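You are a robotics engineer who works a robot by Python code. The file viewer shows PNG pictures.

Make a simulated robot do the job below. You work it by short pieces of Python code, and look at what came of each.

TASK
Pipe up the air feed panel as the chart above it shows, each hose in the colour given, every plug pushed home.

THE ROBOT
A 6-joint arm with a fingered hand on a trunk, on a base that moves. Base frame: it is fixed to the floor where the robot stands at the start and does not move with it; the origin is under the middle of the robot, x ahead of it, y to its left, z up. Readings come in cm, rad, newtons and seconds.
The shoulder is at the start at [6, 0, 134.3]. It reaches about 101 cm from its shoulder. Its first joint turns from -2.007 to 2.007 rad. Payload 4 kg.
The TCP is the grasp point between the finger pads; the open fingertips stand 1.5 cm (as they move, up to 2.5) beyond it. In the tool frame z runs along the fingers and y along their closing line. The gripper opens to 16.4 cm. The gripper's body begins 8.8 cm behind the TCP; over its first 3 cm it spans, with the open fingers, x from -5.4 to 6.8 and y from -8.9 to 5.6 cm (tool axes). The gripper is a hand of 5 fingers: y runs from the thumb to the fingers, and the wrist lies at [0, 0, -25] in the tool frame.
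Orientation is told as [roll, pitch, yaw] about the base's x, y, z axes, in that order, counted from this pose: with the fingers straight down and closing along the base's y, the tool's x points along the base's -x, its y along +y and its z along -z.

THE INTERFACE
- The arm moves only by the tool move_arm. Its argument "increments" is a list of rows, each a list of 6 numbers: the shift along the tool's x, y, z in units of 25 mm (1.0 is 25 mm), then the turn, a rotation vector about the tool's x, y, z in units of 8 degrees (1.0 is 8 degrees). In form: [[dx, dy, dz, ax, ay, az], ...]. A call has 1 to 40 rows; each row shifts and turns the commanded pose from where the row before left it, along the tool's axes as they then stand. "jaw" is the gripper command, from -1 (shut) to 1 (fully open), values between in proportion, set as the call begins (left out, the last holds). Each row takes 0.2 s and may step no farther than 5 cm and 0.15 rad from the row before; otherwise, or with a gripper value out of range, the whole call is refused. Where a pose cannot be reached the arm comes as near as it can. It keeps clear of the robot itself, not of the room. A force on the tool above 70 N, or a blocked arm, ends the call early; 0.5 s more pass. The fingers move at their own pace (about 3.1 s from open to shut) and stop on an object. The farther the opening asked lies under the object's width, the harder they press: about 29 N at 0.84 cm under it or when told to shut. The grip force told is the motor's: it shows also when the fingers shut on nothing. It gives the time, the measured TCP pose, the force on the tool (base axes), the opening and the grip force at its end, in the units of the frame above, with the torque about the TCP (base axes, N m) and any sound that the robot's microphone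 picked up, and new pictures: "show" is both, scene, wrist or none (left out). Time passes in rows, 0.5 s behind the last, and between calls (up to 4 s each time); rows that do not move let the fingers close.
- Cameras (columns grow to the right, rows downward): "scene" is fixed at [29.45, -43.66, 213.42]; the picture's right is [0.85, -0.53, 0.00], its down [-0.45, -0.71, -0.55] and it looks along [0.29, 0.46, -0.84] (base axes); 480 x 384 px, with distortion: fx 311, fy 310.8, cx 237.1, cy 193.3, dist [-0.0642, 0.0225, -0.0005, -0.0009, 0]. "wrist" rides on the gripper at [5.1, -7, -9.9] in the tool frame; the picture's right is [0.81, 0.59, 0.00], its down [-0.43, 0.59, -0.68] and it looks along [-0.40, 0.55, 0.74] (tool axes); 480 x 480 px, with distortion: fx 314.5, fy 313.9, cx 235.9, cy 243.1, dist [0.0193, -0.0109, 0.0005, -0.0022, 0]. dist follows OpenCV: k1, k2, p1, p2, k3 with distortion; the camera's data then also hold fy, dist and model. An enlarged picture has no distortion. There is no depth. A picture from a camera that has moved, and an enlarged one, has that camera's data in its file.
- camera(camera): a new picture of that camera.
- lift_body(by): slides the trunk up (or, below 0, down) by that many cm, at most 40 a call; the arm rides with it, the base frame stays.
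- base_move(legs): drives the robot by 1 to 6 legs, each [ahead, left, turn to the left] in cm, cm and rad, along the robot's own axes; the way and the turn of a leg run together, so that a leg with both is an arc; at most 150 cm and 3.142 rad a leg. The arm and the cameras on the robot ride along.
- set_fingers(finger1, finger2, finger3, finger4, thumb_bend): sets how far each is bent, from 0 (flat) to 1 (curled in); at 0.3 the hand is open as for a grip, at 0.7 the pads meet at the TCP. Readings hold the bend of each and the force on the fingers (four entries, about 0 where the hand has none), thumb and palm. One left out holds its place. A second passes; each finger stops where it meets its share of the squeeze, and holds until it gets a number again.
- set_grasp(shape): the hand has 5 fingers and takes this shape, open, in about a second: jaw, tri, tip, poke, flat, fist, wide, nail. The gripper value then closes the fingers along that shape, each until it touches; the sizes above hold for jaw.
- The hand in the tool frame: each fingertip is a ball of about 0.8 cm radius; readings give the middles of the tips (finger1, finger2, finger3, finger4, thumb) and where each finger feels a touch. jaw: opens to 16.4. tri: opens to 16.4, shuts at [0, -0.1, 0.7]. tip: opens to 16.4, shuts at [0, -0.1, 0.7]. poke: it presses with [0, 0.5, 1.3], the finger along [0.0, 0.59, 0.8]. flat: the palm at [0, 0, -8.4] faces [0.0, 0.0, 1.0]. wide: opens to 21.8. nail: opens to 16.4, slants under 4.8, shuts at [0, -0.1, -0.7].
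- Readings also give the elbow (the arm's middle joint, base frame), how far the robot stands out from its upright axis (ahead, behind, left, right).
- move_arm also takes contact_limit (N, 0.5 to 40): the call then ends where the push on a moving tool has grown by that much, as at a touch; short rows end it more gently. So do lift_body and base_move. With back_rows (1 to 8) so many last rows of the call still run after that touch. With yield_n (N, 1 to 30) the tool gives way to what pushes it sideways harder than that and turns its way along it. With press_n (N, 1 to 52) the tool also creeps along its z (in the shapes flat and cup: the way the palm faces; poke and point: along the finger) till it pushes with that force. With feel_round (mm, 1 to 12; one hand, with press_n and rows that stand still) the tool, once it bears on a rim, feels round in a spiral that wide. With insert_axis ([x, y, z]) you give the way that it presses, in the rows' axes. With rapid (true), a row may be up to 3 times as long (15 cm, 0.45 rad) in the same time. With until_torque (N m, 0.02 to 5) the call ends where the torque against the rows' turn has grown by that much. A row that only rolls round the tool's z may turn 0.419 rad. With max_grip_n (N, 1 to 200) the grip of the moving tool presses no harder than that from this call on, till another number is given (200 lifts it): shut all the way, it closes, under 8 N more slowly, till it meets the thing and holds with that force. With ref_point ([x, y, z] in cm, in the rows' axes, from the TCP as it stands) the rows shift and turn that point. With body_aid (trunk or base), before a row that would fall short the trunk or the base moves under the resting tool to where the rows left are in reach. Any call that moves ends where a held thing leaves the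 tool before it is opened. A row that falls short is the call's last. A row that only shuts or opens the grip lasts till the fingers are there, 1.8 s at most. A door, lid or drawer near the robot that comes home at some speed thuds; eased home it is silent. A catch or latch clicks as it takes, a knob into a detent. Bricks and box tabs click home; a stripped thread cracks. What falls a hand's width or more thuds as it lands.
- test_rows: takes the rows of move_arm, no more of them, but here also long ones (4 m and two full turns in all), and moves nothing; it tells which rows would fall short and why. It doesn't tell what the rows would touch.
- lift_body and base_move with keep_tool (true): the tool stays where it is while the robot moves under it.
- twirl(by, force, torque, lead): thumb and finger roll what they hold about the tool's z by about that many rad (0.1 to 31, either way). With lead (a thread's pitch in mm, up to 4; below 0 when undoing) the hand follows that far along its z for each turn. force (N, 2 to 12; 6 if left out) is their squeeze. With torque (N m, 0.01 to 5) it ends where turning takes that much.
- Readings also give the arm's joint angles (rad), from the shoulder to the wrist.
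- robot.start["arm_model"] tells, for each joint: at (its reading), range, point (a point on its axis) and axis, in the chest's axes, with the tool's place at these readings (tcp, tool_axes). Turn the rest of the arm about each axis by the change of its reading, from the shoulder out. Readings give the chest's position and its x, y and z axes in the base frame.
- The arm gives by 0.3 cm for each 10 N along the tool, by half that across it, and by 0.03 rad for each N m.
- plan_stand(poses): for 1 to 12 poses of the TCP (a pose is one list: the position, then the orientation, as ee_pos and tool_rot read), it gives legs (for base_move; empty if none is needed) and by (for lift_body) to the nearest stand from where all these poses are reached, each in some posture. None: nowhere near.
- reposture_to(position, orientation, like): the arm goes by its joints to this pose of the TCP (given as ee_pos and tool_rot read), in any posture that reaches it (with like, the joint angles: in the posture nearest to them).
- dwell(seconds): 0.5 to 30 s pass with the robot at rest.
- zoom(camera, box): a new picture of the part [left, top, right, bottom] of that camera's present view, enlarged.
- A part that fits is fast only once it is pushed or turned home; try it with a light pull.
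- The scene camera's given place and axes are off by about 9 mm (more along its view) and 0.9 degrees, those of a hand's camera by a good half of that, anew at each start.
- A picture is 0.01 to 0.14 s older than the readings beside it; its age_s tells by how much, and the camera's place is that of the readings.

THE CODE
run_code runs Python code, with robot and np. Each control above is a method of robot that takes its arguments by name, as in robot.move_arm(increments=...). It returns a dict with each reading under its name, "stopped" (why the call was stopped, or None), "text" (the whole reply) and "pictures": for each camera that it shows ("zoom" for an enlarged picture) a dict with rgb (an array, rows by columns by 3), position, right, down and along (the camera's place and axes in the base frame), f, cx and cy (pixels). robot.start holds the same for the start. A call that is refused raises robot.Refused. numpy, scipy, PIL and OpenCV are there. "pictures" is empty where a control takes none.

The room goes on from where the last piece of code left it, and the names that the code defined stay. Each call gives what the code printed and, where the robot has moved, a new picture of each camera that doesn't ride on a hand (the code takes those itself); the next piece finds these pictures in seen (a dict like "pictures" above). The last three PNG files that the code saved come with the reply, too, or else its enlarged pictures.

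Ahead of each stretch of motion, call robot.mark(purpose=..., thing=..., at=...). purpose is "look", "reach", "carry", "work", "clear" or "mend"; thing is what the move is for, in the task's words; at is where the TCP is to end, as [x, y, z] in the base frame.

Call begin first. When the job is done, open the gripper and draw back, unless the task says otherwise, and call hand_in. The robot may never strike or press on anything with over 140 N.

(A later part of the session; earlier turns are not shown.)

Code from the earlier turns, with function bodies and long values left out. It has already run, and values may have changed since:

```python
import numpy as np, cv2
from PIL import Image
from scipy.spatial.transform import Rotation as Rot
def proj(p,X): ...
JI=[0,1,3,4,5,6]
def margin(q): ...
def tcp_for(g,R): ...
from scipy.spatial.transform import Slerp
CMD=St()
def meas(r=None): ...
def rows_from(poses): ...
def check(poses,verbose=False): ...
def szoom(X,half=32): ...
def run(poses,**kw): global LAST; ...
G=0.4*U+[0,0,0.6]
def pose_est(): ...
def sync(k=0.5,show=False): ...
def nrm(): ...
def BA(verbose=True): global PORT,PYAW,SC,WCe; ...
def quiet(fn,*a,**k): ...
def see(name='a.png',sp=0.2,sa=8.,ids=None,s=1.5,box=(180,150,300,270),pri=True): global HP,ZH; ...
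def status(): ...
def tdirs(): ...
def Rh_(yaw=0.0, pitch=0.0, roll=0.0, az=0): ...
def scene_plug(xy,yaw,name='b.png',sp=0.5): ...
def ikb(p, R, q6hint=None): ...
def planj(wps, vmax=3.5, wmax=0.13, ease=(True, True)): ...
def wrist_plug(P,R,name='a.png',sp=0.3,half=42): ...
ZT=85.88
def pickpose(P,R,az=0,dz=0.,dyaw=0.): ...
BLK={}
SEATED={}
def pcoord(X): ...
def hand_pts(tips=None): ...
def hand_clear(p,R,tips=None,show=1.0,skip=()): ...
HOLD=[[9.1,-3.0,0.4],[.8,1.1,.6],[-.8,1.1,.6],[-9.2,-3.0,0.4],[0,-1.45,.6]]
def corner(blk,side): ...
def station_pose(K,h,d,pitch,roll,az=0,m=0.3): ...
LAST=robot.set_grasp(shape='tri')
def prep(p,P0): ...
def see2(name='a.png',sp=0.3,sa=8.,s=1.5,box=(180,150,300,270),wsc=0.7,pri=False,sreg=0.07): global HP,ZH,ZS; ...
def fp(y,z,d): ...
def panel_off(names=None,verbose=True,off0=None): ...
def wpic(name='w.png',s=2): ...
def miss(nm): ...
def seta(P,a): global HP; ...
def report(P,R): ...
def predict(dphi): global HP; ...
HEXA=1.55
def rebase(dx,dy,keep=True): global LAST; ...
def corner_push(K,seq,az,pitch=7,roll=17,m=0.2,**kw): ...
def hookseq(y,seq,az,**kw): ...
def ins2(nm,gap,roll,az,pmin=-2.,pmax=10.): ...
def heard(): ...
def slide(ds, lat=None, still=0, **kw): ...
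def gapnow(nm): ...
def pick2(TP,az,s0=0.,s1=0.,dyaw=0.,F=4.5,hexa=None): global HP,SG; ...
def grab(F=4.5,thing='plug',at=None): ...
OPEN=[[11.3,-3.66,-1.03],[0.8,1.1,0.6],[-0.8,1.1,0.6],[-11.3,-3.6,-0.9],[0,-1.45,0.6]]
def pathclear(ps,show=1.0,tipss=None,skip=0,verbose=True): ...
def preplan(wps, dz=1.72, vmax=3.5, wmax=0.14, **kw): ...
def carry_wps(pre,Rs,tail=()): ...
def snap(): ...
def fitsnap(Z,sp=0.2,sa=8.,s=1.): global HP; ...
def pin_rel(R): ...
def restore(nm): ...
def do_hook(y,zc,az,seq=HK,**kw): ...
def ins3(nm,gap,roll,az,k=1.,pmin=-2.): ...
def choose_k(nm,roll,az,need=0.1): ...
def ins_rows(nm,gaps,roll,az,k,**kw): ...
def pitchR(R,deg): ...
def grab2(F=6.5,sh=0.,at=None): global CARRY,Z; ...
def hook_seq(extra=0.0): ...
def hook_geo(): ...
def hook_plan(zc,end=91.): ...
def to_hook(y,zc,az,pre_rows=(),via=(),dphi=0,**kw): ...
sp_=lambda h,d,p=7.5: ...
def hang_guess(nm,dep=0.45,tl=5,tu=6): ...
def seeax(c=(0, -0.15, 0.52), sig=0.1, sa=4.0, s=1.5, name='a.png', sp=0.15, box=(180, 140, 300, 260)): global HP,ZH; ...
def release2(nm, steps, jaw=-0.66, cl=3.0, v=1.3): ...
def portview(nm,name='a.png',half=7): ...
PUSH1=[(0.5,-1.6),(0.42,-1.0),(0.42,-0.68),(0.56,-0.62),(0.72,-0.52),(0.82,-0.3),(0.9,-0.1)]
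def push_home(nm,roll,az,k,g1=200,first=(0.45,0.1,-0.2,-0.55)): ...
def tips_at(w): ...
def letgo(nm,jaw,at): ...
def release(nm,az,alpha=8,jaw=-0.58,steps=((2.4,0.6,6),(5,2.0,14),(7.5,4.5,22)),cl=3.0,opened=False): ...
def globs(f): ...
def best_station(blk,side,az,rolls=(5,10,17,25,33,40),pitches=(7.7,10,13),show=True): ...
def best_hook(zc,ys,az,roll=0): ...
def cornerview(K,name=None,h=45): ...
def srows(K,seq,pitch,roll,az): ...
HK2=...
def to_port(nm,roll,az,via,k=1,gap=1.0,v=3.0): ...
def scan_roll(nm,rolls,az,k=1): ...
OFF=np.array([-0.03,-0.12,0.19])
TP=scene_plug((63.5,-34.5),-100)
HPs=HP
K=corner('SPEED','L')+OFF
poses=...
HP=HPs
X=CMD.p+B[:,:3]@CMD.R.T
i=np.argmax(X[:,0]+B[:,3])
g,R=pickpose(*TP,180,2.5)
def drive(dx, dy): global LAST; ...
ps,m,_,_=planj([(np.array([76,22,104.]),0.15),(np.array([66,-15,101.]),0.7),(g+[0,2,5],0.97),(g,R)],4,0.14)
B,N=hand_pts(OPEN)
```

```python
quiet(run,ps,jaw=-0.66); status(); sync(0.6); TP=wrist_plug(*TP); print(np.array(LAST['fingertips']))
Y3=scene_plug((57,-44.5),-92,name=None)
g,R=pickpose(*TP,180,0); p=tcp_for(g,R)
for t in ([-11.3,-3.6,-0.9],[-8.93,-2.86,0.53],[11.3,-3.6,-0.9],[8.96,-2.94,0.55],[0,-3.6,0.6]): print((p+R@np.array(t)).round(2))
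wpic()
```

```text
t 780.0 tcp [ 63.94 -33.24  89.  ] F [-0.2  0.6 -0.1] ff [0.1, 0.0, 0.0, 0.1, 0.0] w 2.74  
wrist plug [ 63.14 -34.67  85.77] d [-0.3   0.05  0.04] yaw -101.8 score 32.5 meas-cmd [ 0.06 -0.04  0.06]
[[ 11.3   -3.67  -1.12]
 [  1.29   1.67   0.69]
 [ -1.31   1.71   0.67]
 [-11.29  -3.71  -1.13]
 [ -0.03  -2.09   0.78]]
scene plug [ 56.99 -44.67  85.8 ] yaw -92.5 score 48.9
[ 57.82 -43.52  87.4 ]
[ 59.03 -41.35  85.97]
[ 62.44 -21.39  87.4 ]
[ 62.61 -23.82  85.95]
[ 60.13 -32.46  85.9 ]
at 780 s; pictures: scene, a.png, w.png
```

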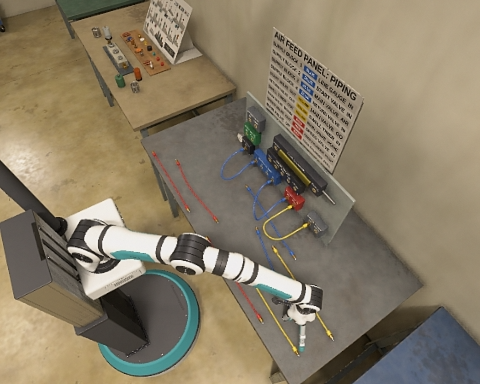

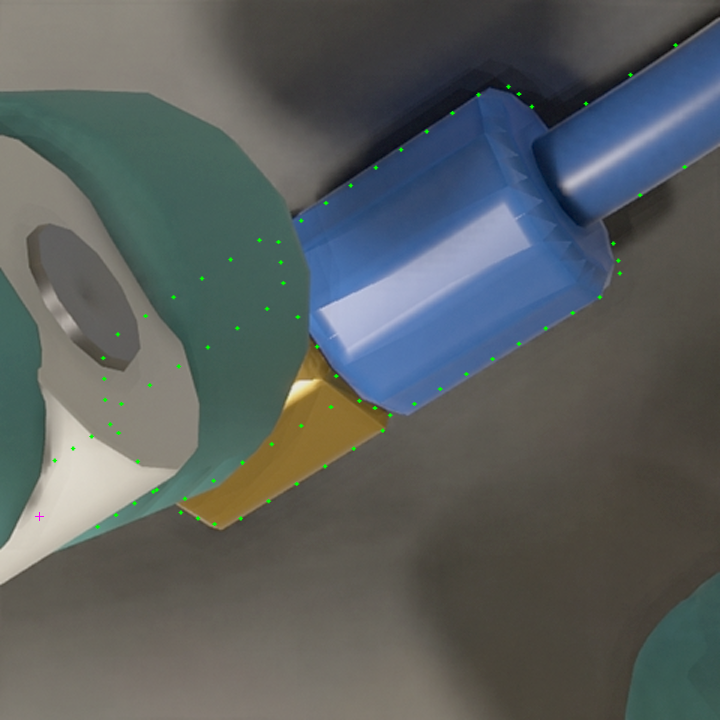

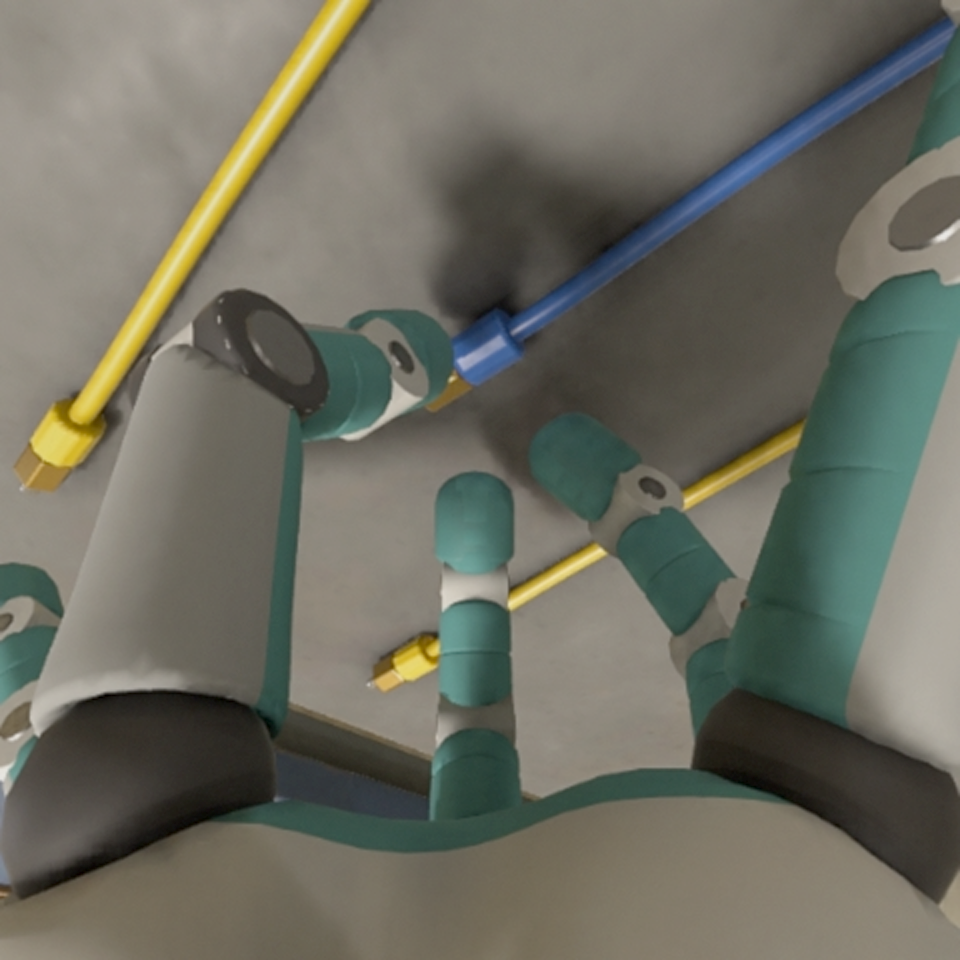

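```python
pick2(TP,180)
OFF=np.array([0.05,-0.2,0.2]); K=corner('SPEED','L')+OFF; pre,Rs=station_pose(K,0.8,-2.6,7,12,180,m=0.2)
RH=lambda yaw:Rh_(yaw=yaw,pitch=8,az=180)
wps=carry_wps(pre,Rs,[(np.array([65,-22,108.]),0.8),(np.array([65.5,-8,123.]),RH(-15)),(np.array([66,18,130.]),RH(3)),(np.array([70,49,129.]),RH(20)),(np.array([78,50.5,124.5]),0.6)])
CARRY,m,c1,c2=planj(wps,4.3,0.14); pathclear(CARRY,2,(HOLD,),skip=6)
print([ (p+R_@G).round(0).tolist() for p,R_ in CARRY[::3]])
```

```text
touch at 85.88 [0.0, 1.3, 1.6, 0.0, 0.2, 0.0] [0.5, 0.6, 3.2]     f2 [1.29 1.67 0.69]>[-0.36  0.1   0.87] | f3 [-1.31  1.71  0.67]>[ 0.   -0.15  0.89] | th [-0.03 -2.09  0.78]>None
rows 40 margin 2 end q [ -30.   37.   94.   45.  -43. -135.] table 1.3 24.9 face 4.3 1.0
clear {}
[[63.0, -33.0, 87.0], [64.0, -32.0, 91.0], [64.0, -31.0, 93.0], [64.0, -29.0, 97.0], [65.0, -23.0, 107.0], [65.0, -16.0, 116.0], [66.0, -7.0, 124.0], [66.0, 4.0, 128.0], [66.0, 16.0, 130.0], [66.0, 29.0, 130.0], [68.0, 42.0, 130.0], [71.0, 49.0, 129.0], [81.0, 50.0, 123.0], [88.0, 45.0, 121.0]]
at 781 s; pictures: scene
```

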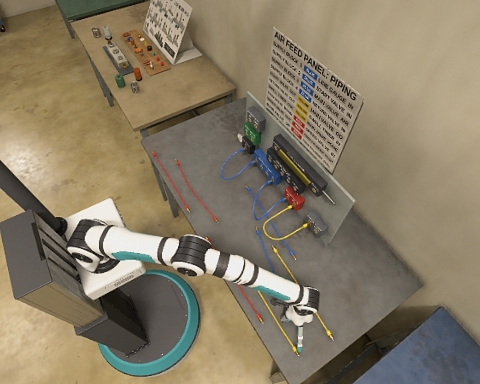

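```python
wps=carry_wps(pre,Rs,[(np.array([66,-20,109.]),0.85),(np.array([68,-5,123.]),RH(-15)),(np.array([69.5,20,130.]),RH(3)),(np.array([72,48,129.]),RH(18)),(np.array([79,49.5,124.5]),0.6)])
CARRY,m,c1,c2=planj(wps,4.7,0.145); pathclear(CARRY,2,(HOLD,),skip=6); check(CARRY)
print([ (p+R_@G).round(0).tolist() for p,R_ in CARRY[::3]])
```

```text
rows 40 margin 6 end q [ -30.   37.   94.   45.  -43. -135.] table 1.3 24.9 face 4.4 1.0
clear {}
rows 40 margin 6 deg, max dq 0.17, min|q5| 1, end q [ -30.   37.   94.   45.  -43. -135.]
[[63.0, -33.0, 87.0], [64.0, -32.0, 91.0], [64.0, -31.0, 93.0], [64.0, -30.0, 97.0], [65.0, -24.0, 104.0], [66.0, -17.0, 113.0], [68.0, -8.0, 121.0], [68.0, 2.0, 126.0], [69.0, 13.0, 129.0], [70.0, 25.0, 130.0], [70.0, 39.0, 130.0], [72.0, 48.0, 129.0], [81.0, 49.0, 124.0], [88.0, 45.0, 121.0]]
at 781 s; pictures: none, as the robot has not moved
```

```python
def retime(ps,v=4.6,wm=0.143,e0=(0.25,0.45,0.65,0.85),e1=(0.8,0.55,0.3)):
    P=np.array([CMD.p]+[p for p,_ in ps]); Rr=Rot.from_matrix(np.array([CMD.R]+[R for _,R in ps]))
    d=np.maximum(np.linalg.norm(np.diff(P,axis=0),axis=1)/v,(Rr[:-1].inv()*Rr[1:]).magnitude()/wm)+1e-6; t=np.r_[0,np.cumsum(d)]
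    n=max(0,int(np.ceil(t[-1]-sum(e0)-sum(e1)))); wv=np.r_[e0,np.ones(n),e1]; s=np.minimum(np.cumsum(wv)/wv.sum()*t[-1],t[-1])
    Rn=Slerp(t,Rr)(s).as_matrix(); Pn=np.array([np.interp(s,t,P[:,i]) for i in range(3)]).T
    return [(p,R) for p,R in zip(Pn,Rn)]
CARRY=retime(CARRY); check(CARRY); rw=np.array(rows_from(CARRY)); print(np.linalg.norm(rw[:,:3],axis=1).max()*2.5,np.linalg.norm(rw[:,3:],axis=1).max()*np.radians(8))
print([ (p+R_@G).round(1).tolist() for p,R_ in CARRY[:8]])
```

```text
rows 36 margin 6 deg, max dq 0.17, min|q5| 1, end q [ -30.   37.   94.   45.  -43. -135.]
4.47324499776013 0.13905948709274468
[[63.5, -33.2, 87.0], [63.5, -33.1, 88.5], [63.5, -32.8, 89.4], [63.6, -32.5, 90.2], [63.7, -32.0, 91.2], [63.8, -31.6, 92.3], [63.9, -31.3, 93.3], [63.9, -31.0, 94.2]]
at 781 s; pictures: none, as the robot has not moved
```

```python
ok=grab2(); print(ok)
if ok:
    OFF=panel_off(); K=corner('SPEED','L')+OFF; im1=cornerview(K); im2=see2(name=None,sp=0.3,sa=12)
    Image.fromarray(im2).save('a.png'); Image.fromarray(im1).save('b.png')
```

```text
t 782.2 tcp [ 63.65 -33.19  86.5 ] F [0.2 0.3 2.5] ff [0.0, 3.6, 2.8, 0.0, 4.5] w 1.52  
    f2 [0.83 1.1  0.59]>[-0.08 -0.42  0.17] | f3 [-0.71  1.11  0.62]>[-0.02 -0.5   0.08] | th [-0.02 -1.39  0.61]>[0.03 0.52 0.07]
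t 790.8 tcp [ 87.04  45.23 120.87] F [-0.6 -0.2 -0.1] ff [0.0, 3.3, 2.2, 0.0, 5.4] w 1.47  
    f2 [0.88 0.96 0.61]>[-0.12 -0.58  0.09] | f3 [-0.77  1.    0.62]>[ 0.   -0.52  0.13] | th [-0.02 -1.39  0.61]>[-0.01  0.54  0.09]
True
SPEED_IN [ 0.13 -0.17 -0.05] 100% => off [ 0.09 -0.19 -0.03] sd [0.14 0.07 0.05]
scores [55.6, 55.6] sreg [-0.04  0.  ] P [-1.77 -0.38  0.94] a [-0.996 -0.05  -0.072] phi -4.1 e 0.45 hexahead 1.77 | f2(n-0.52 d1.31 F3.3) f3(n-0.39 d1.38 F2.2) th(n-0.45 d1.19 F5.4)
at 791 s; pictures: scene, a.png, b.png
```

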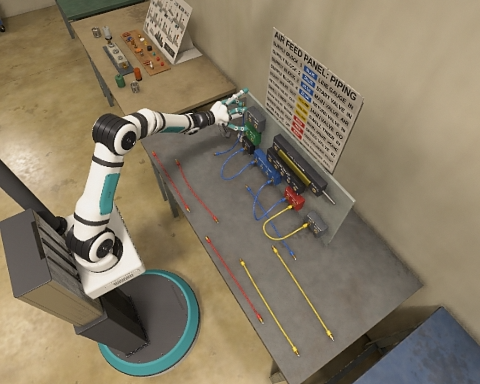

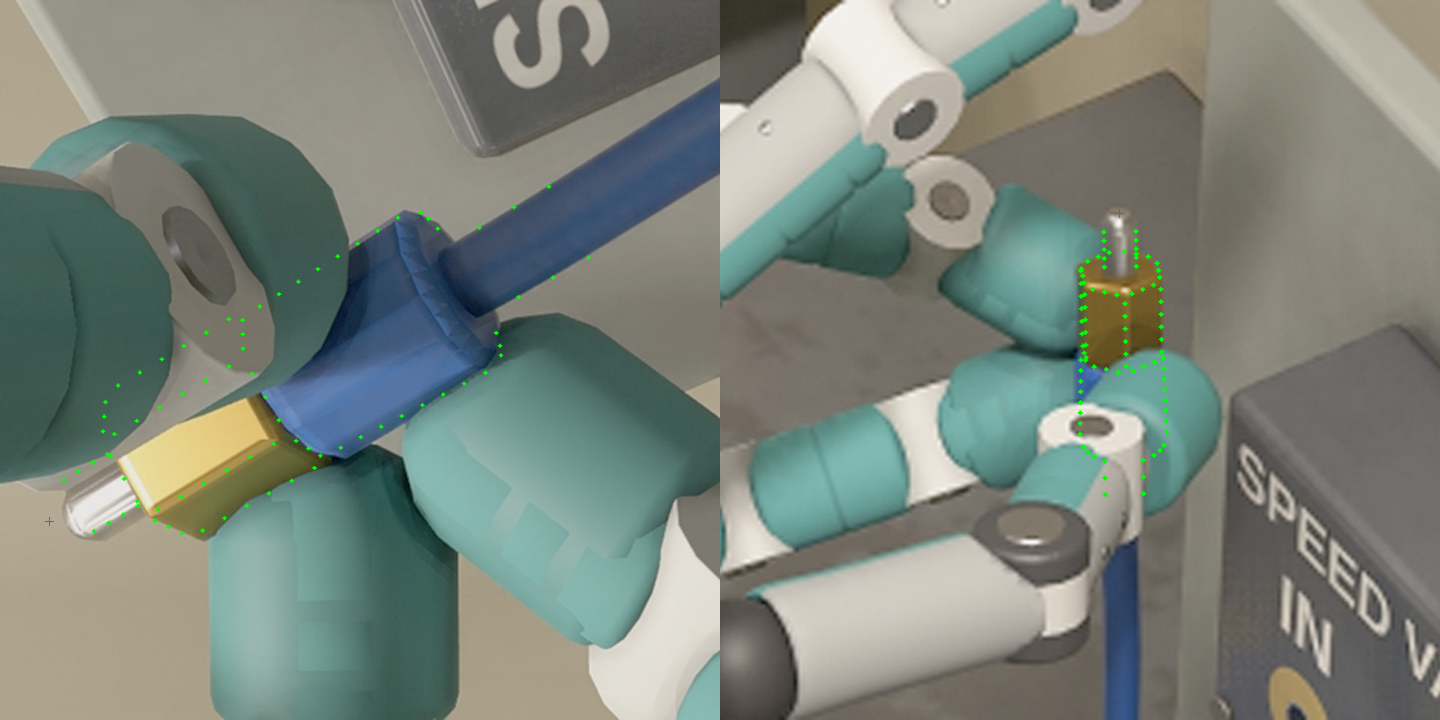

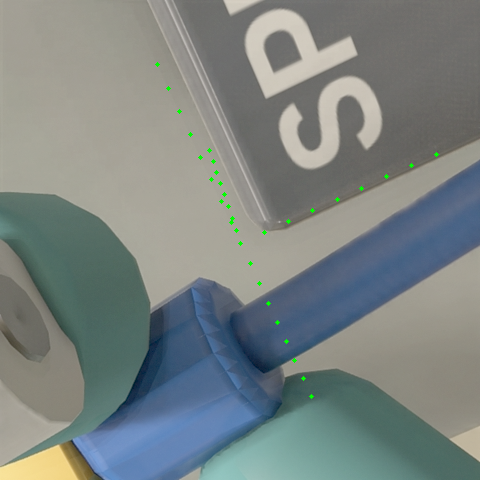

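```python
K=K+[0,0,-0.09]
robot.mark(purpose='work',thing='blue hose plug: tip it in the fingers at the block corner',at=list(map(float,K-0.8*nrm())))
corner_push(K,PUSH1+[(.93,.08)],180,7.7,12); predict(32); im=see2(sp=.25,sa=9)
```

```text
t 792.8 tcp [ 89.77  45.3  120.35] F [-0.7 -0.8  0.4] ff [0.0, 2.3, 2.1, 0.0, 4.5] w 1.46  
    f2 [0.83 0.97 0.47]>[-0.22 -0.47 -0.15] | f3 [-0.87  1.03  0.6 ]>[-0.06 -0.55  0.31] | th [-0.07 -1.3   0.5 ]>[0.02 0.59 0.03]
scores [53.9, 53.7] sreg [ 0.03 -0.01] P [-1.46 -0.23  1.48] a [-0.827  0.029  0.562] phi 34.2 e -0.00 hexahead 1.71 | f2(n0.45 d1.35 F2.3) f3(n-0.39 d1.35 F2.1) th(n-0.03 d1.02 F4.5)
at 793 s; pictures: scene, a.png
```

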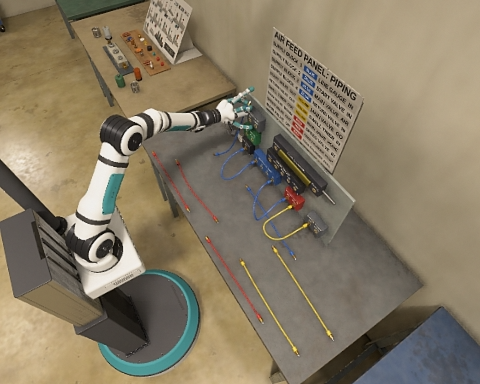

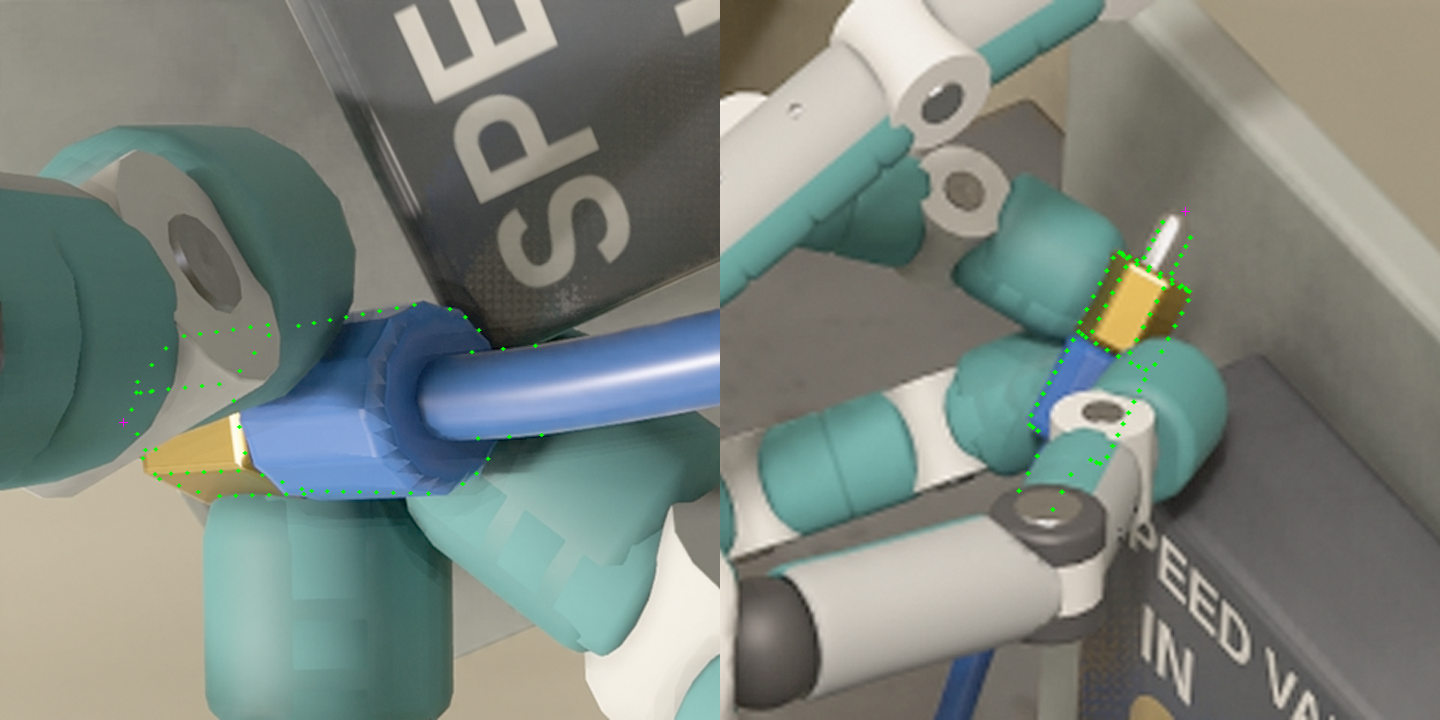

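```python
quiet(run,srows(K,[(.95,.2),(.96,.33)],8.5,12,180)); status(); tdirs(); predict(3); im=see2(sp=.15,sa=5)
```

```text
t 793.7 tcp [ 90.03  45.31 120.35] F [-0.1 -0.3 -0.5] ff [0.0, 1.5, 1.6, 0.0, 2.9] w 1.54  
    f2 [0.89 1.04 0.49]>[-0.2  -0.53 -0.23] | f3 [-0.89  1.06  0.57]>[-0.07 -0.49  0.29] | th [-0.07 -1.3   0.5 ]>[ 0.05  0.61 -0.08]
scores [55.3, 55.3] sreg [ 0.   -0.06] P [-1.41 -0.31  1.32] a [-0.779 -0.003  0.626] phi 38.8 e -0.23 hexahead 1.58 | f2(n0.79 d1.55 F1.5) f3(n-0.26 d1.39 F1.6) th(n0.20 d1.02 F2.9)
at 794 s; pictures: scene, a.png
```

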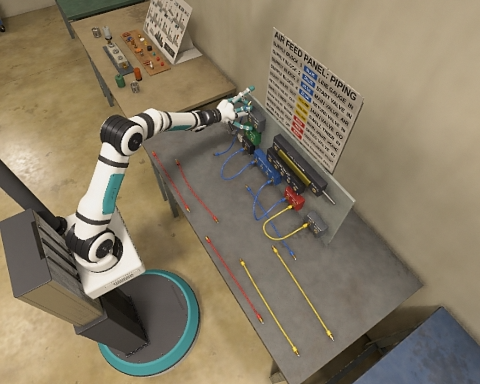

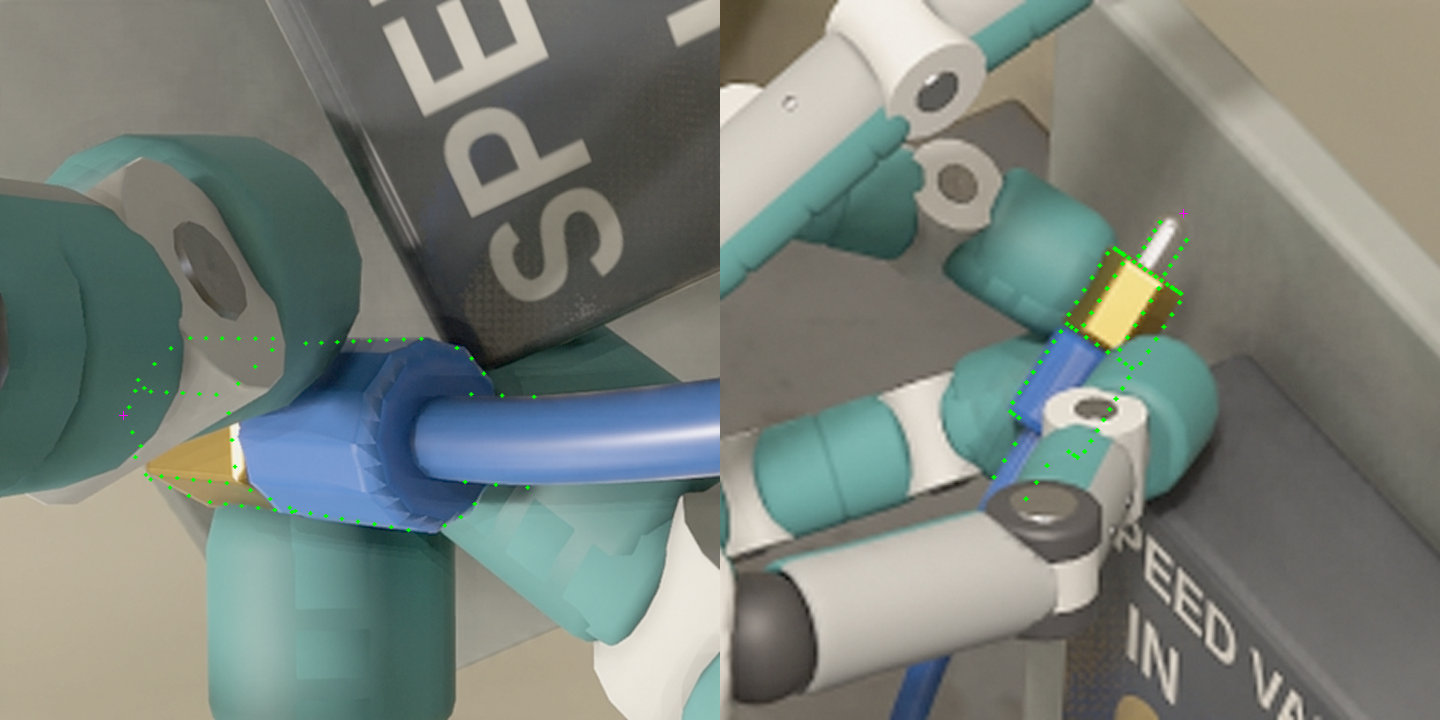

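```python
robot.mark(purpose='work',thing='blue hose plug: straighten in the fingers under the block edge',at=list(map(float,fp(37.6,112.2,-2.4))))
to_hook(37.6,112.6,180,via=[(44,119.3,-2.3),(38.3,111.2,-2.3)],jaw=-0.93,max_grip_n=7); OFF=panel_off(); im=see(); print(hook_plan(112.6))
```

```text
clear {'f2-START': (0.41, 10)}
t 796.4 tcp [ 88.57  37.59 109.94] F [-0.3 -0.2 -0.2] ff [0.1, 1.6, 2.1, 0.0, 2.6] w 1.23  
    f2 [0.83 0.98 0.6 ]>[-0.43 -0.37 -0.11] | f3 [-0.77  1.13  0.65]>[ 0.11 -0.52  0.05] | th [-0.01 -1.34  0.63]>[-0.11  0.6  -0.17]
SPEED_OUT [ 0.09 -0.2   0.05] 71% | START_OUT [ 0.17 -0.23  0.06] 100% => off [ 0.15 -0.23  0.06] sd [0.08 0.07 0.04]
scores [28.2, 28.1, 28.1] P [-1.38  0.03  1.56] a [-0.748  0.077  0.659] phi 41.4 e -0.22 hexahead 1.67 | f2(n0.74 d1.35 F1.6) f3(n-0.28 d1.21 F2.1) th(n0.21 d1.26 F2.6)
hexahead 1.74 phi 41 pin centre in by 0.44 [[110.1, -1.0], [110.4, -1.0], [110.7, -1.3], [111.04, -1.54], [111.42, -1.71], [111.83, -1.81], [112.24, -1.84]]
[(np.float64(110.09894741288686), -1.0, 1.5), (np.float64(110.39894741288686), np.float64(-1.0), np.float64(1.5)), (np.float64(110.69719889269008), np.float64(-1.2969922353144439), np.float64(1.3)), (np.float64(111.04197720980451), np.float64(-1.5359006894577476), np.float64(1.1)), (np.float64(111.4225760008589), np.float64(-1.7095759781709114), np.float64(0.8999999999999999)), (np.float64(111.82721696748725), np.float64(-1.8128208329865814), np.float64(0.7)), (np.float64(112.24340234431179), np.float64(-1.8425456305488628), np.float64(0.5))]
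at 796 s; pictures: scene, a.png
```

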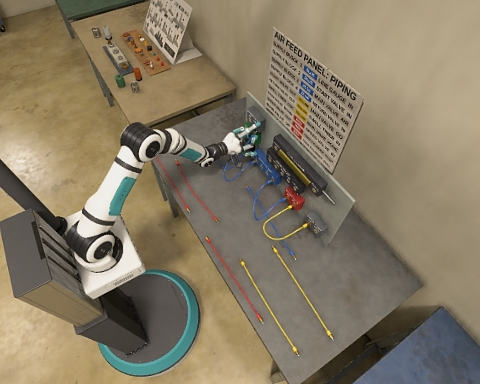

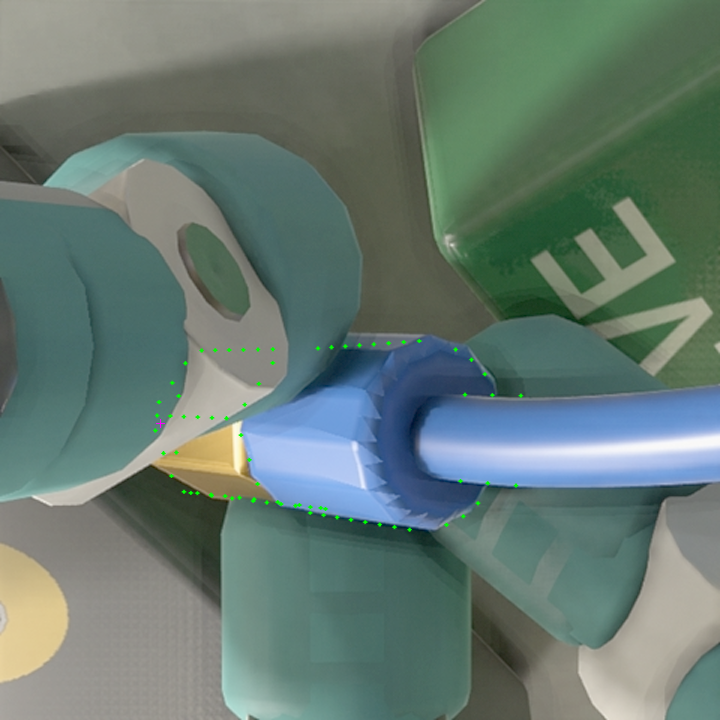

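```python
do_hook(37.6,112.6,180,HK2,jaw=-1,max_grip_n=7.5); seta([-0.02,-0.2,1.8],[-0.03,0.0,1]); im=seeax(sa=6)
```

```text
t 798.5 tcp [ 87.92  37.54 112.27] F [-0.3  0.  -1.3] ff [0.0, 2.0, 1.8, 0.0, 2.8] w 0.75  
    f2 [0.64 0.78 0.6 ]>[-0.5  -0.2   0.05] | f3 [-0.57  0.77  0.62]>[ 0.19 -0.19 -0.15] | th [ 0.03 -1.14  0.6 ]>[-0.05  0.34 -0.06]
scores [22.1, 22.1, 22.0] P [ 0.03 -0.19  1.83] a [0.025 0.102 0.994] phi 91.4 e -0.03 hexahead 1.22 | f2(n0.64 d1.26 F2.0) f3(n-0.57 d1.22 F1.8) th(n0.03 d0.82 F2.8)
at 799 s; pictures: scene, a.png
```

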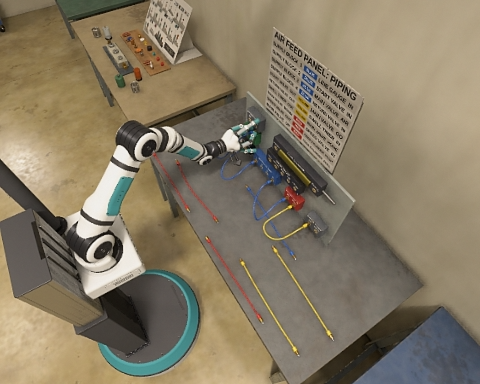

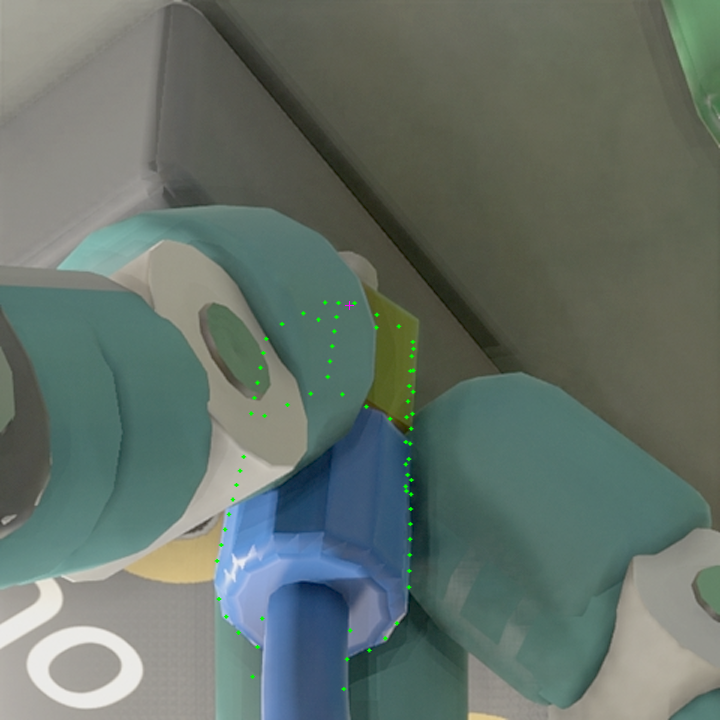

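```python
from scipy.optimize import minimize
from scipy.ndimage import distance_transform_edt, map_coordinates
import time
LOOPS={}
def colmask(rgb,col):
    h=cv2.cvtColor(rgb,cv2.COLOR_RGB2HSV).astype(float); H,S_,V=h[...,0]*2,h[...,1]/255,h[...,2]/255
    return {'blue':(H>205)&(H<235)&(S_>0.35),'yellow':(H>44)&(H<62)&(S_>0.55)&(V>0.5),'red':((H<12)|(H>350))&(S_>0.45)}[col]
def rod(A,a,B=None,b=None,X0=None,L=37.3,n=24,ell=12.,img=None,wi=1.0,tailz=85.35):
    # A,B: back ends of the sleeves; a,b: the hose's way out of them
    ds=L/n
    if X0 is None:
        s=np.linspace(0,1,n+1)[:,None]; k=max(8,(L-np.linalg.norm(B-A)*0.6)*0.62)
        X0=(1-s)**3*A+3*s*(1-s)**2*(A+k*a)+3*s**2*(1-s)*(B+k*b)+s**3*B
    def f(x):
        X=np.vstack([A-ds*a,A,x.reshape(-1,3)]+([B,B+ds*(-b)] if B is not None else [])); g=np.zeros_like(X)
        c=X[:-2]-2*X[1:-1]+X[2:]; w=np.ones(len(c)); E=0.5*(w*(c**2).sum(1)).sum()/ds**3; d=w[:,None]*c/ds**3; g[:-2]+=d; g[1:-1]-=2*d; g[2:]+=d
        e=np.diff(X,axis=0); l=np.linalg.norm(e,axis=1); ks=3.; E+=0.5*ks*((l-ds)**2).sum(); d=(ks*(l-ds)/l)[:,None]*e; g[:-1]-=d; g[1:]+=d
        E+=X[:,2].sum()*ds/ell**3; g[:,2]+=ds/ell**3; p=np.maximum(tailz-X[:,2],0); E+=0.5*0.3*(p**2).sum(); g[:,2]-=0.3*p
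        if img is not None:
            z_,dt,sc=img; val=lambda Y:map_coordinates(dt,proj(z_,Y)[:,::-1].T,order=1,mode='nearest')*sc; rho=lambda v:wi*0.004*np.log(1+(v/0.6)**2)
            E+=rho(val(X)).sum()
            for k in range(3): h=np.eye(3)[k]*0.05; g[:,k]+=(rho(val(X+h))-rho(val(X-h)))/0.1
        return E,(g[2:-2] if B is not None else g[2:]).ravel()
    x=minimize(f,(X0[1:-1] if B is not None else X0[1:]).ravel(),jac=True,method='L-BFGS-B',options=dict(maxiter=1500,ftol=1e-13,gtol=1e-7)).x.reshape(-1,3)
    return np.vstack([A,x]+([B] if B is not None else []))
def fit_loop(n1,n2,ell=12.,show=None,z_=None):
    A,B=PORT[n1]-3*nrm(),PORT[n2]-3*nrm(); X=rod(A,-nrm(),B,-nrm(),ell=ell) if (n1,n2) not in LOOPS else LOOPS[(n1,n2)]
    z_=z_ or szoom(X.mean(0),40); dt=distance_transform_edt(~cv2.morphologyEx(colmask(z_['rgb'],SEATED[n1]).astype(np.uint8),cv2.MORPH_OPEN,np.ones((2,2))).astype(bool)); sc=np.linalg.norm(X.mean(0)-z_['position'])/z_['f']
    Y=X
    for wi in (0.3,1.,3.): Y=rod(A,-nrm(),B,-nrm(),X0=Y,ell=ell,img=(z_,dt,sc),wi=wi)
    LOOPS[(n1,n2)]=Y; im=z_['rgb'].copy()
    for P_,c in ((X,(255,0,255)),(Y,(0,255,0))):
        for uv in proj(z_,P_): cv2.circle(im,tuple(uv.round().astype(int).tolist()),2,c,-1)
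    return im
t0=time.time(); ims=[]
for ell in (9,12):
    LOOPS.clear(); ims.append(np.hstack([fit_loop(*p,ell=ell) for p in (('S1','GAUGE'),('S4','RET_IN'),('RET_OUT','DW_IN'))]))
Image.fromarray(np.vstack(ims)).save('a.png'); print(time.time()-t0)
for k,v in LOOPS.items(): print(k,v[::2].round(1).tolist())
```

```text
41.188831090927124
('S1', 'GAUGE') [[87.2, 35.4, 93.5], [84.2, 35.0, 93.0], [81.3, 34.4, 91.9], [78.6, 34.3, 90.4], [76.1, 34.9, 88.8], [74.1, 36.8, 87.3], [73.4, 39.6, 86.5], [74.3, 42.5, 86.8], [76.3, 44.5, 88.1], [78.7, 45.3, 89.8], [81.3, 45.4, 91.4], [84.1, 45.1, 92.8], [87.1, 44.9, 93.5]]
('S4', 'RET_IN') [[87.4, 21.6, 93.5], [84.5, 21.4, 92.5], [82.1, 20.8, 90.6], [80.1, 19.8, 88.5], [78.2, 18.3, 86.6], [76.5, 16.0, 85.5], [75.2, 13.2, 85.5], [75.1, 10.5, 86.9], [76.4, 8.9, 89.1], [78.7, 8.6, 91.1], [81.5, 8.9, 92.5], [84.5, 9.4, 93.3], [87.5, 9.8, 93.5]]
('RET_OUT', 'DW_IN') [[87.6, 5.2, 93.5], [84.6, 5.5, 92.9], [81.8, 6.0, 91.7], [79.0, 6.3, 90.3], [76.3, 5.7, 88.9], [74.2, 3.8, 88.0], [73.6, 0.8, 87.9], [74.4, -2.0, 88.7], [76.3, -4.1, 89.8], [78.8, -5.3, 91.1], [81.7, -5.8, 92.3], [84.6, -5.8, 93.1], [87.7, -5.7, 93.5]]
at 809 s; pictures: a.png
```

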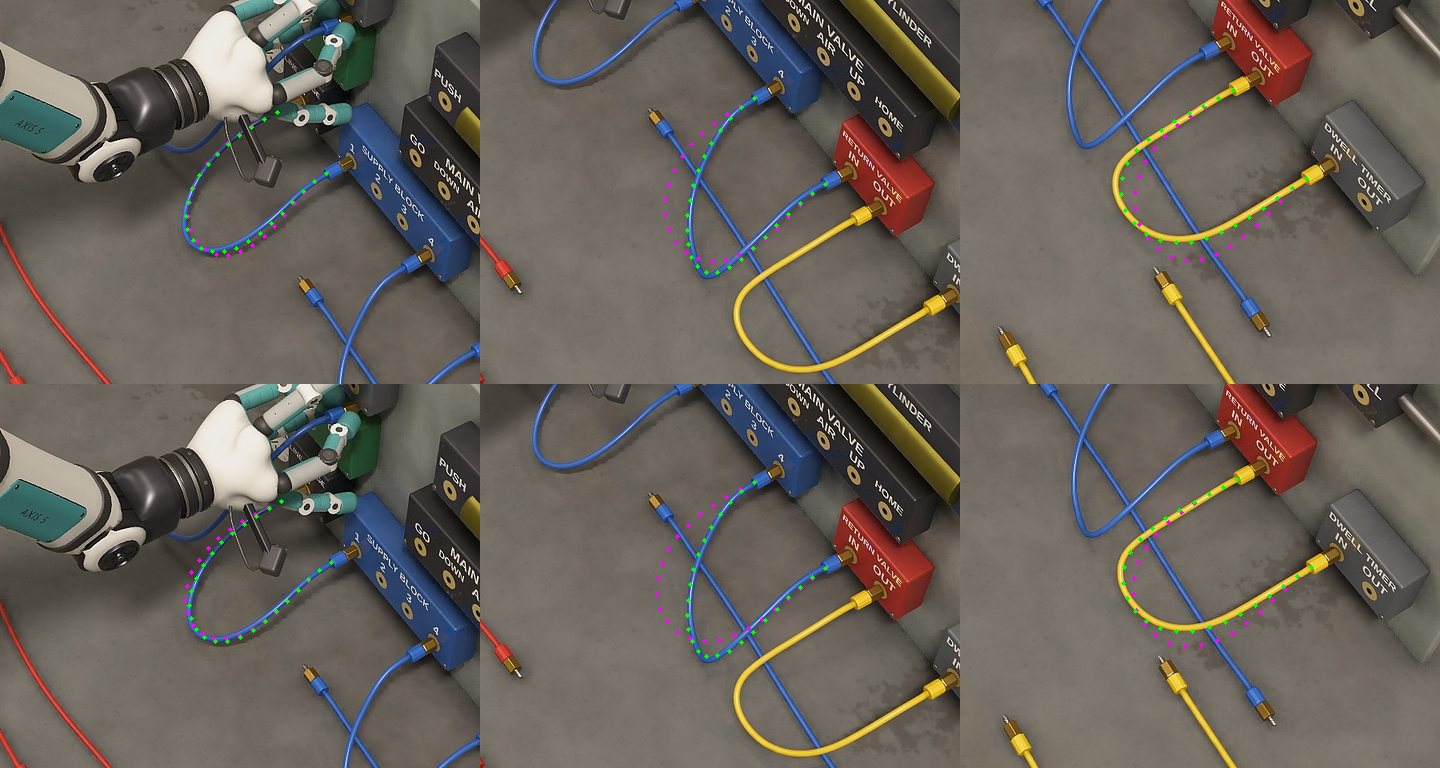

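```python
hookseq(37.6,[(112.2,-1.8,.5)]*2,180,max_grip_n=16); im=seeax(); print(hand_pts(None)[0].shape)
```

```text
t 813.9 tcp [ 87.92  37.54 112.27] F [ 0.2 -0.3 -1.2] ff [0.0, 10.2, 9.2, 0.0, 14.2] w 0.83  
    f2 [0.83 0.93 0.62]>[-0.43 -0.42  0.01] | f3 [-0.61  0.83  0.55]>[ 0.24 -0.42  0.05] | th [ 0.01 -1.18  0.68]>[-0.02  0.41  0.08]
scores [29.5, 29.4, 29.4] P [ 0.16 -0.22  1.97] a [0.018 0.071 0.997] phi 91.0 e 0.07 hexahead 1.33 | f2(n0.70 d1.42 F10.2) f3(n-0.74 d1.36 F9.2) th(n-0.12 d0.88 F14.2)
(64, 4)
at 814 s; pictures: scene, a.png
```

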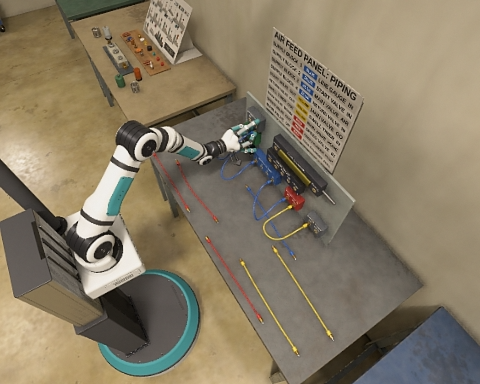

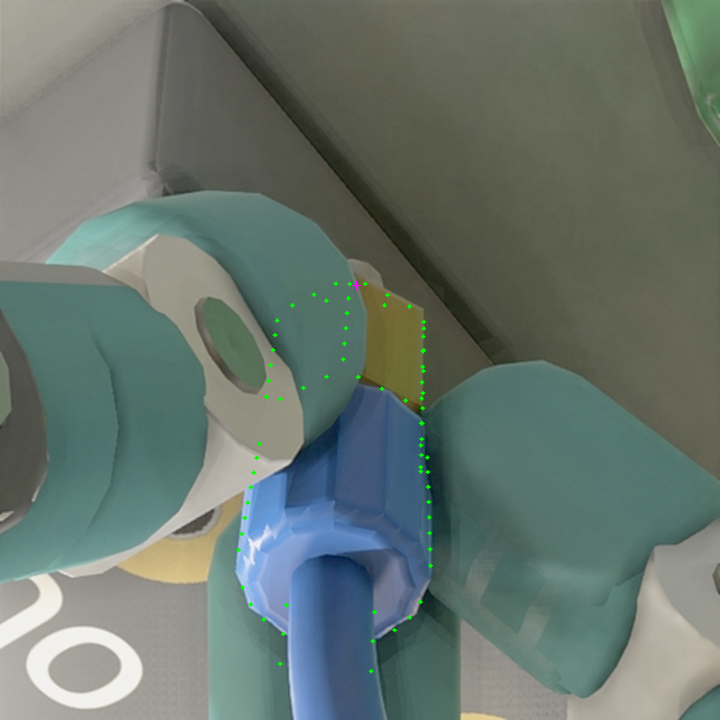

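```python
from scipy.spatial import cKDTree
def world_model(skip=()):
    P=[];W=[];Nn=[]
    for k,X in LOOPS.items():
        if k in skip: continue
        s=np.r_[0,np.cumsum(np.linalg.norm(np.diff(X,axis=0),axis=1))]; u=np.arange(0,s[-1],0.35); Y=np.array([np.interp(u,s,X[:,i]) for i in range(3)]).T
        d=np.minimum(u,s[-1]-u) if k[1] else u; P.append(Y); W.append(0.06+1/(1+(d/3.)**2)); Nn+=['%s@%.0f'%(k[0] if (a<s[-1]/2 or not k[1]) else k[1],b) for a,b in zip(u,d)]
    return cKDTree(np.vstack(P)),np.concatenate(W),Nn
def costs(ps,Rs,B,wm,plugs,marg=0.35,face=0.25):
    # ps (...,3) TCP without OFF, Rs (...,3,3); gives the cost of each pose
    X=ps[...,None,:]+np.einsum('...ij,nj->...ni',Rs,B[:,:3]); sh=X.shape[:-1]; X=X.reshape(-1,3); r=np.tile(B[:,3],len(X)//len(B)); Xp=pcoord(X); c=np.zeros(len(X))
    for nm,(x0,y0,y1,z0,z1) in BLK.items():
        k=np.where(Xp[:,0]+r>x0-1)[0] if nm!='TABLE' else np.where(Xp[:,2]-r<z1+1)[0]
        q=np.maximum(np.array([x0,y0,z0])-Xp[k],Xp[k]-np.array([6,y1,z1])); d=np.linalg.norm(np.maximum(q,0),axis=1)+np.minimum(q.max(1),0)-r[k]; c[k]+=6*np.maximum(face-d,0)**2
    k=np.where(Xp[:,0]+r>-4)[0]
    for nm in plugs:
        cp=pcoord(PORT[nm])[0]; rr=np.hypot(Xp[k,1]-cp[1],Xp[k,2]-cp[2]); d=np.hypot(np.maximum(rr-.68,0),np.maximum(-3-Xp[k,0],0))-r[k]; c[k]+=5*np.maximum(marg-d,0)**2
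    d,i=wm[0].query(X,distance_upper_bound=7); ok=np.isfinite(d); c[ok]+=wm[1][i[ok]]*np.maximum(marg+0.28+r[ok]-d[ok],0)**2*np.where(r[ok]>3,0.3,1)
    return c.reshape(sh).sum(-1)
def loopclear(ps,tips=None,show=0.3,skip=(),extra=False):
    wm=world_model(skip); B,N=hand_pts(tips); out={}
    for j,(p,R) in enumerate(ps):
        d,i=wm[0].query(p-OFF+B[:,:3]@R.T); d=d-B[:,3]-0.28
        for a in np.where(d<show)[0]:
            k=N[a][:2]+'-'+wm[2][i[a]].split('@')[0]
            if k not in out or d[a]<out[k][0]: out[k]=(round(float(d[a]),2),'row %d'%j,N[a],wm[2][i[a]].split('@')[1]+'cm')
    print('loops',dict(sorted(out.items(),key=lambda kv:kv[1][0]))); return out
def heldB(tips=None):
    P,Rp=HP; a=Rp[:,0]; return np.vstack([hand_pts(tips)[0],np.r_[P+0.8*a,0.0],np.r_[P-0.5*a,0.6]])
def optpath(A,Z,mid,B,sd=(1.2,1.2,1.2,10,5,6),lim=((-76,100),(-3,30),(-25,25)),it=30,pop=120,ns=7,skip=(),plugs=None,wl=0.02,az=180,seed=0,free_end=False):
    # A, Z, mid: [x,y,z of the pinch, roll, pitch, yaw]
    rng=np.random.default_rng(seed); wm=world_model(skip); plugs=list(SEATED) if plugs is None else plugs; mu=np.array(mid,float).ravel(); m=len(mid); Cv=np.diag(np.tile(np.array(sd,float)**2,m)); R00=Rh_(yaw=-PYAW,az=az)
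    def ev(Y):
        Y=Y.reshape(len(Y),m,6); Wp_=np.concatenate([np.tile(A,(len(Y),1,1)),Y]+([] if Z is None else [np.tile(Z,(len(Y),1,1))]),1); s=np.arange(1,ns+1)/ns
        Q=(Wp_[:,:-1,None]*(1-s)[:,None]+Wp_[:,1:,None]*s[:,None]).reshape(len(Y),-1,6); Rr=(Rot.from_euler('xyz',(Q[...,3:]+[0,0,PYAW]).reshape(-1,3),degrees=True).as_matrix()@R00).reshape(Q.shape[:2]+(3,3))
        c=costs(Q[...,:3]-OFF-Rr@G,Rr,B,wm,plugs); D=np.diff(Wp_,axis=1)*[1,1,1,.12,.25,.25]; ln=np.linalg.norm(D,axis=2)
        pen=sum((np.maximum(lim[k][0]-Y[...,3+k],0)**2+np.maximum(Y[...,3+k]-lim[k][1],0)**2).sum(1) for k in range(3))*0.05
        return (c*np.repeat(np.clip(ln,1,99),ns,1)/ns).sum(1)+0.5*c.max(1)+wl*ln.sum(1)+0.1*wl*(ln**2).sum(1)+pen
    best=(1e9,mu)
    for i in range(it):
        Y=rng.multivariate_normal(mu,Cv,pop); Y[0]=mu; Y[1]=best[1]; c=ev(Y); o=np.argsort(c); el=Y[o[:pop//6]]; wv=np.linspace(1,.1,len(el)); wv/=wv.sum(); d=el-mu; Cv=0.7*Cv+0.3*(d.T*wv)@d+1e-6*np.eye(len(mu)); mu=wv@el
        if c[o[0]]<best[0]: best=(c[o[0]],Y[o[0]].copy())
    print('cost %.2f'%best[0]); return best[1].reshape(m,6)
def six(g,R,az=180):
    e=Rot.from_matrix(R@Rh_(yaw=-PYAW,az=az).T).as_euler('xyz',degrees=True); return np.r_[g,e[0],e[1],e[2]-PYAW]
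def unsix(y,az=180): return np.array(y[:3]),Rh_(roll=y[3],pitch=y[4],yaw=y[5],az=az)
seta([0.02,-0.25,1.9],[-0.02,0.0,1]); NM='S2'; OFF=np.array([0.1,-0.2,0.15]); B=heldB(); wm=world_model()
for r_ in (-75,-70,-66,-62,-58,-54,-50):
    g,R=ins3(NM,-1.05,r_,180,1); p=tcp_for(g,R); print(r_,np.degrees(ikb(p,R)[0][JI]).round(0),costs(p-OFF,R,B[:-2],wm,list(SEATED)).round(2),hand_clear(p-OFF,R,None,0.6),end=' '); loopclear([(p,R)])
```

```text
-75 [ -16.   71.   88.   17.  -69. -171.] 31.49 {'f1-plug S4': -0.89, 'th-SUPPLY': 0.34, 'f2-SUPPLY': 0.42, 'f3-SUPPLY': 0.46} loops {'pa-S1': (-1.14, 'row 0', 'palm', '9cm'), 'f1-S4': (-0.7, 'row 0', 'f10', '0cm'), 'f3-S1': (-0.27, 'row 0', 'f32', '7cm')}
-70 [ -16.   71.   88.   17.  -69. -166.] 30.46 {'f1-plug S4': -0.89, 'th-SUPPLY': 0.34, 'f2-SUPPLY': 0.42, 'f3-SUPPLY': 0.46, 'f4-SUPPLY': 0.58} loops {'pa-S1': (-1.13, 'row 0', 'palm', '9cm'), 'f3-S1': (-0.51, 'row 0', 'f32', '7cm'), 'f1-S4': (-0.46, 'row 0', 'f10', '0cm')}
-66 [ -16.   71.   88.   17.  -69. -162.] 8.82 {'f1-plug S4': -0.32, 'th-SUPPLY': 0.34, 'f2-SUPPLY': 0.42, 'f3-SUPPLY': 0.46} loops {'pa-S1': (-1.13, 'row 0', 'palm', '9cm'), 'f3-S1': (-0.66, 'row 0', 'f32', '7cm'), 'f1-S4': (0.02, 'row 0', 'f11', '1cm')}
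-62 [ -16.   71.   88.   17.  -69. -158.] 0.51 {'f1-plug S4': 0.3, 'th-SUPPLY': 0.34, 'f2-SUPPLY': 0.42, 'f3-SUPPLY': 0.46, 'f3-plug S1': 0.49} loops {'pa-S1': (-1.11, 'row 0', 'palm', '9cm'), 'f3-S1': (-0.71, 'row 0', 'f32', '7cm')}
-58 [ -16.   71.   88.   17.  -69. -154.] 0.66 {'f3-plug S1': 0.24, 'th-SUPPLY': 0.34, 'f2-SUPPLY': 0.42, 'f3-SUPPLY': 0.46} loops {'pa-S1': (-1.1, 'row 0', 'palm', '9cm'), 'f3-S1': (-0.68, 'row 0', 'f32', '6cm')}
-54 [ -16.   71.   88.   17.  -68. -150.] 1.78 {'f3-plug S1': -0.01, 'th-SUPPLY': 0.34, 'f2-SUPPLY': 0.42, 'f3-SUPPLY': 0.46} loops {'pa-S1': (-1.09, 'row 0', 'palm', '9cm'), 'f3-S1': (-0.55, 'row 0', 'f32', '6cm')}
-50 [ -16.   70.   88.   17.  -68. -146.] 4.42 {'f3-plug S1': -0.24, 'th-SUPPLY': 0.34, 'f2-SUPPLY': 0.42, 'f3-SUPPLY': 0.46} loops {'pa-S1': (-1.07, 'row 0', 'palm', '9cm'), 'f3-S1': (-0.5, 'row 0', 'f32', '5cm')}
at 814 s; pictures: none, as the robot has not moved
```

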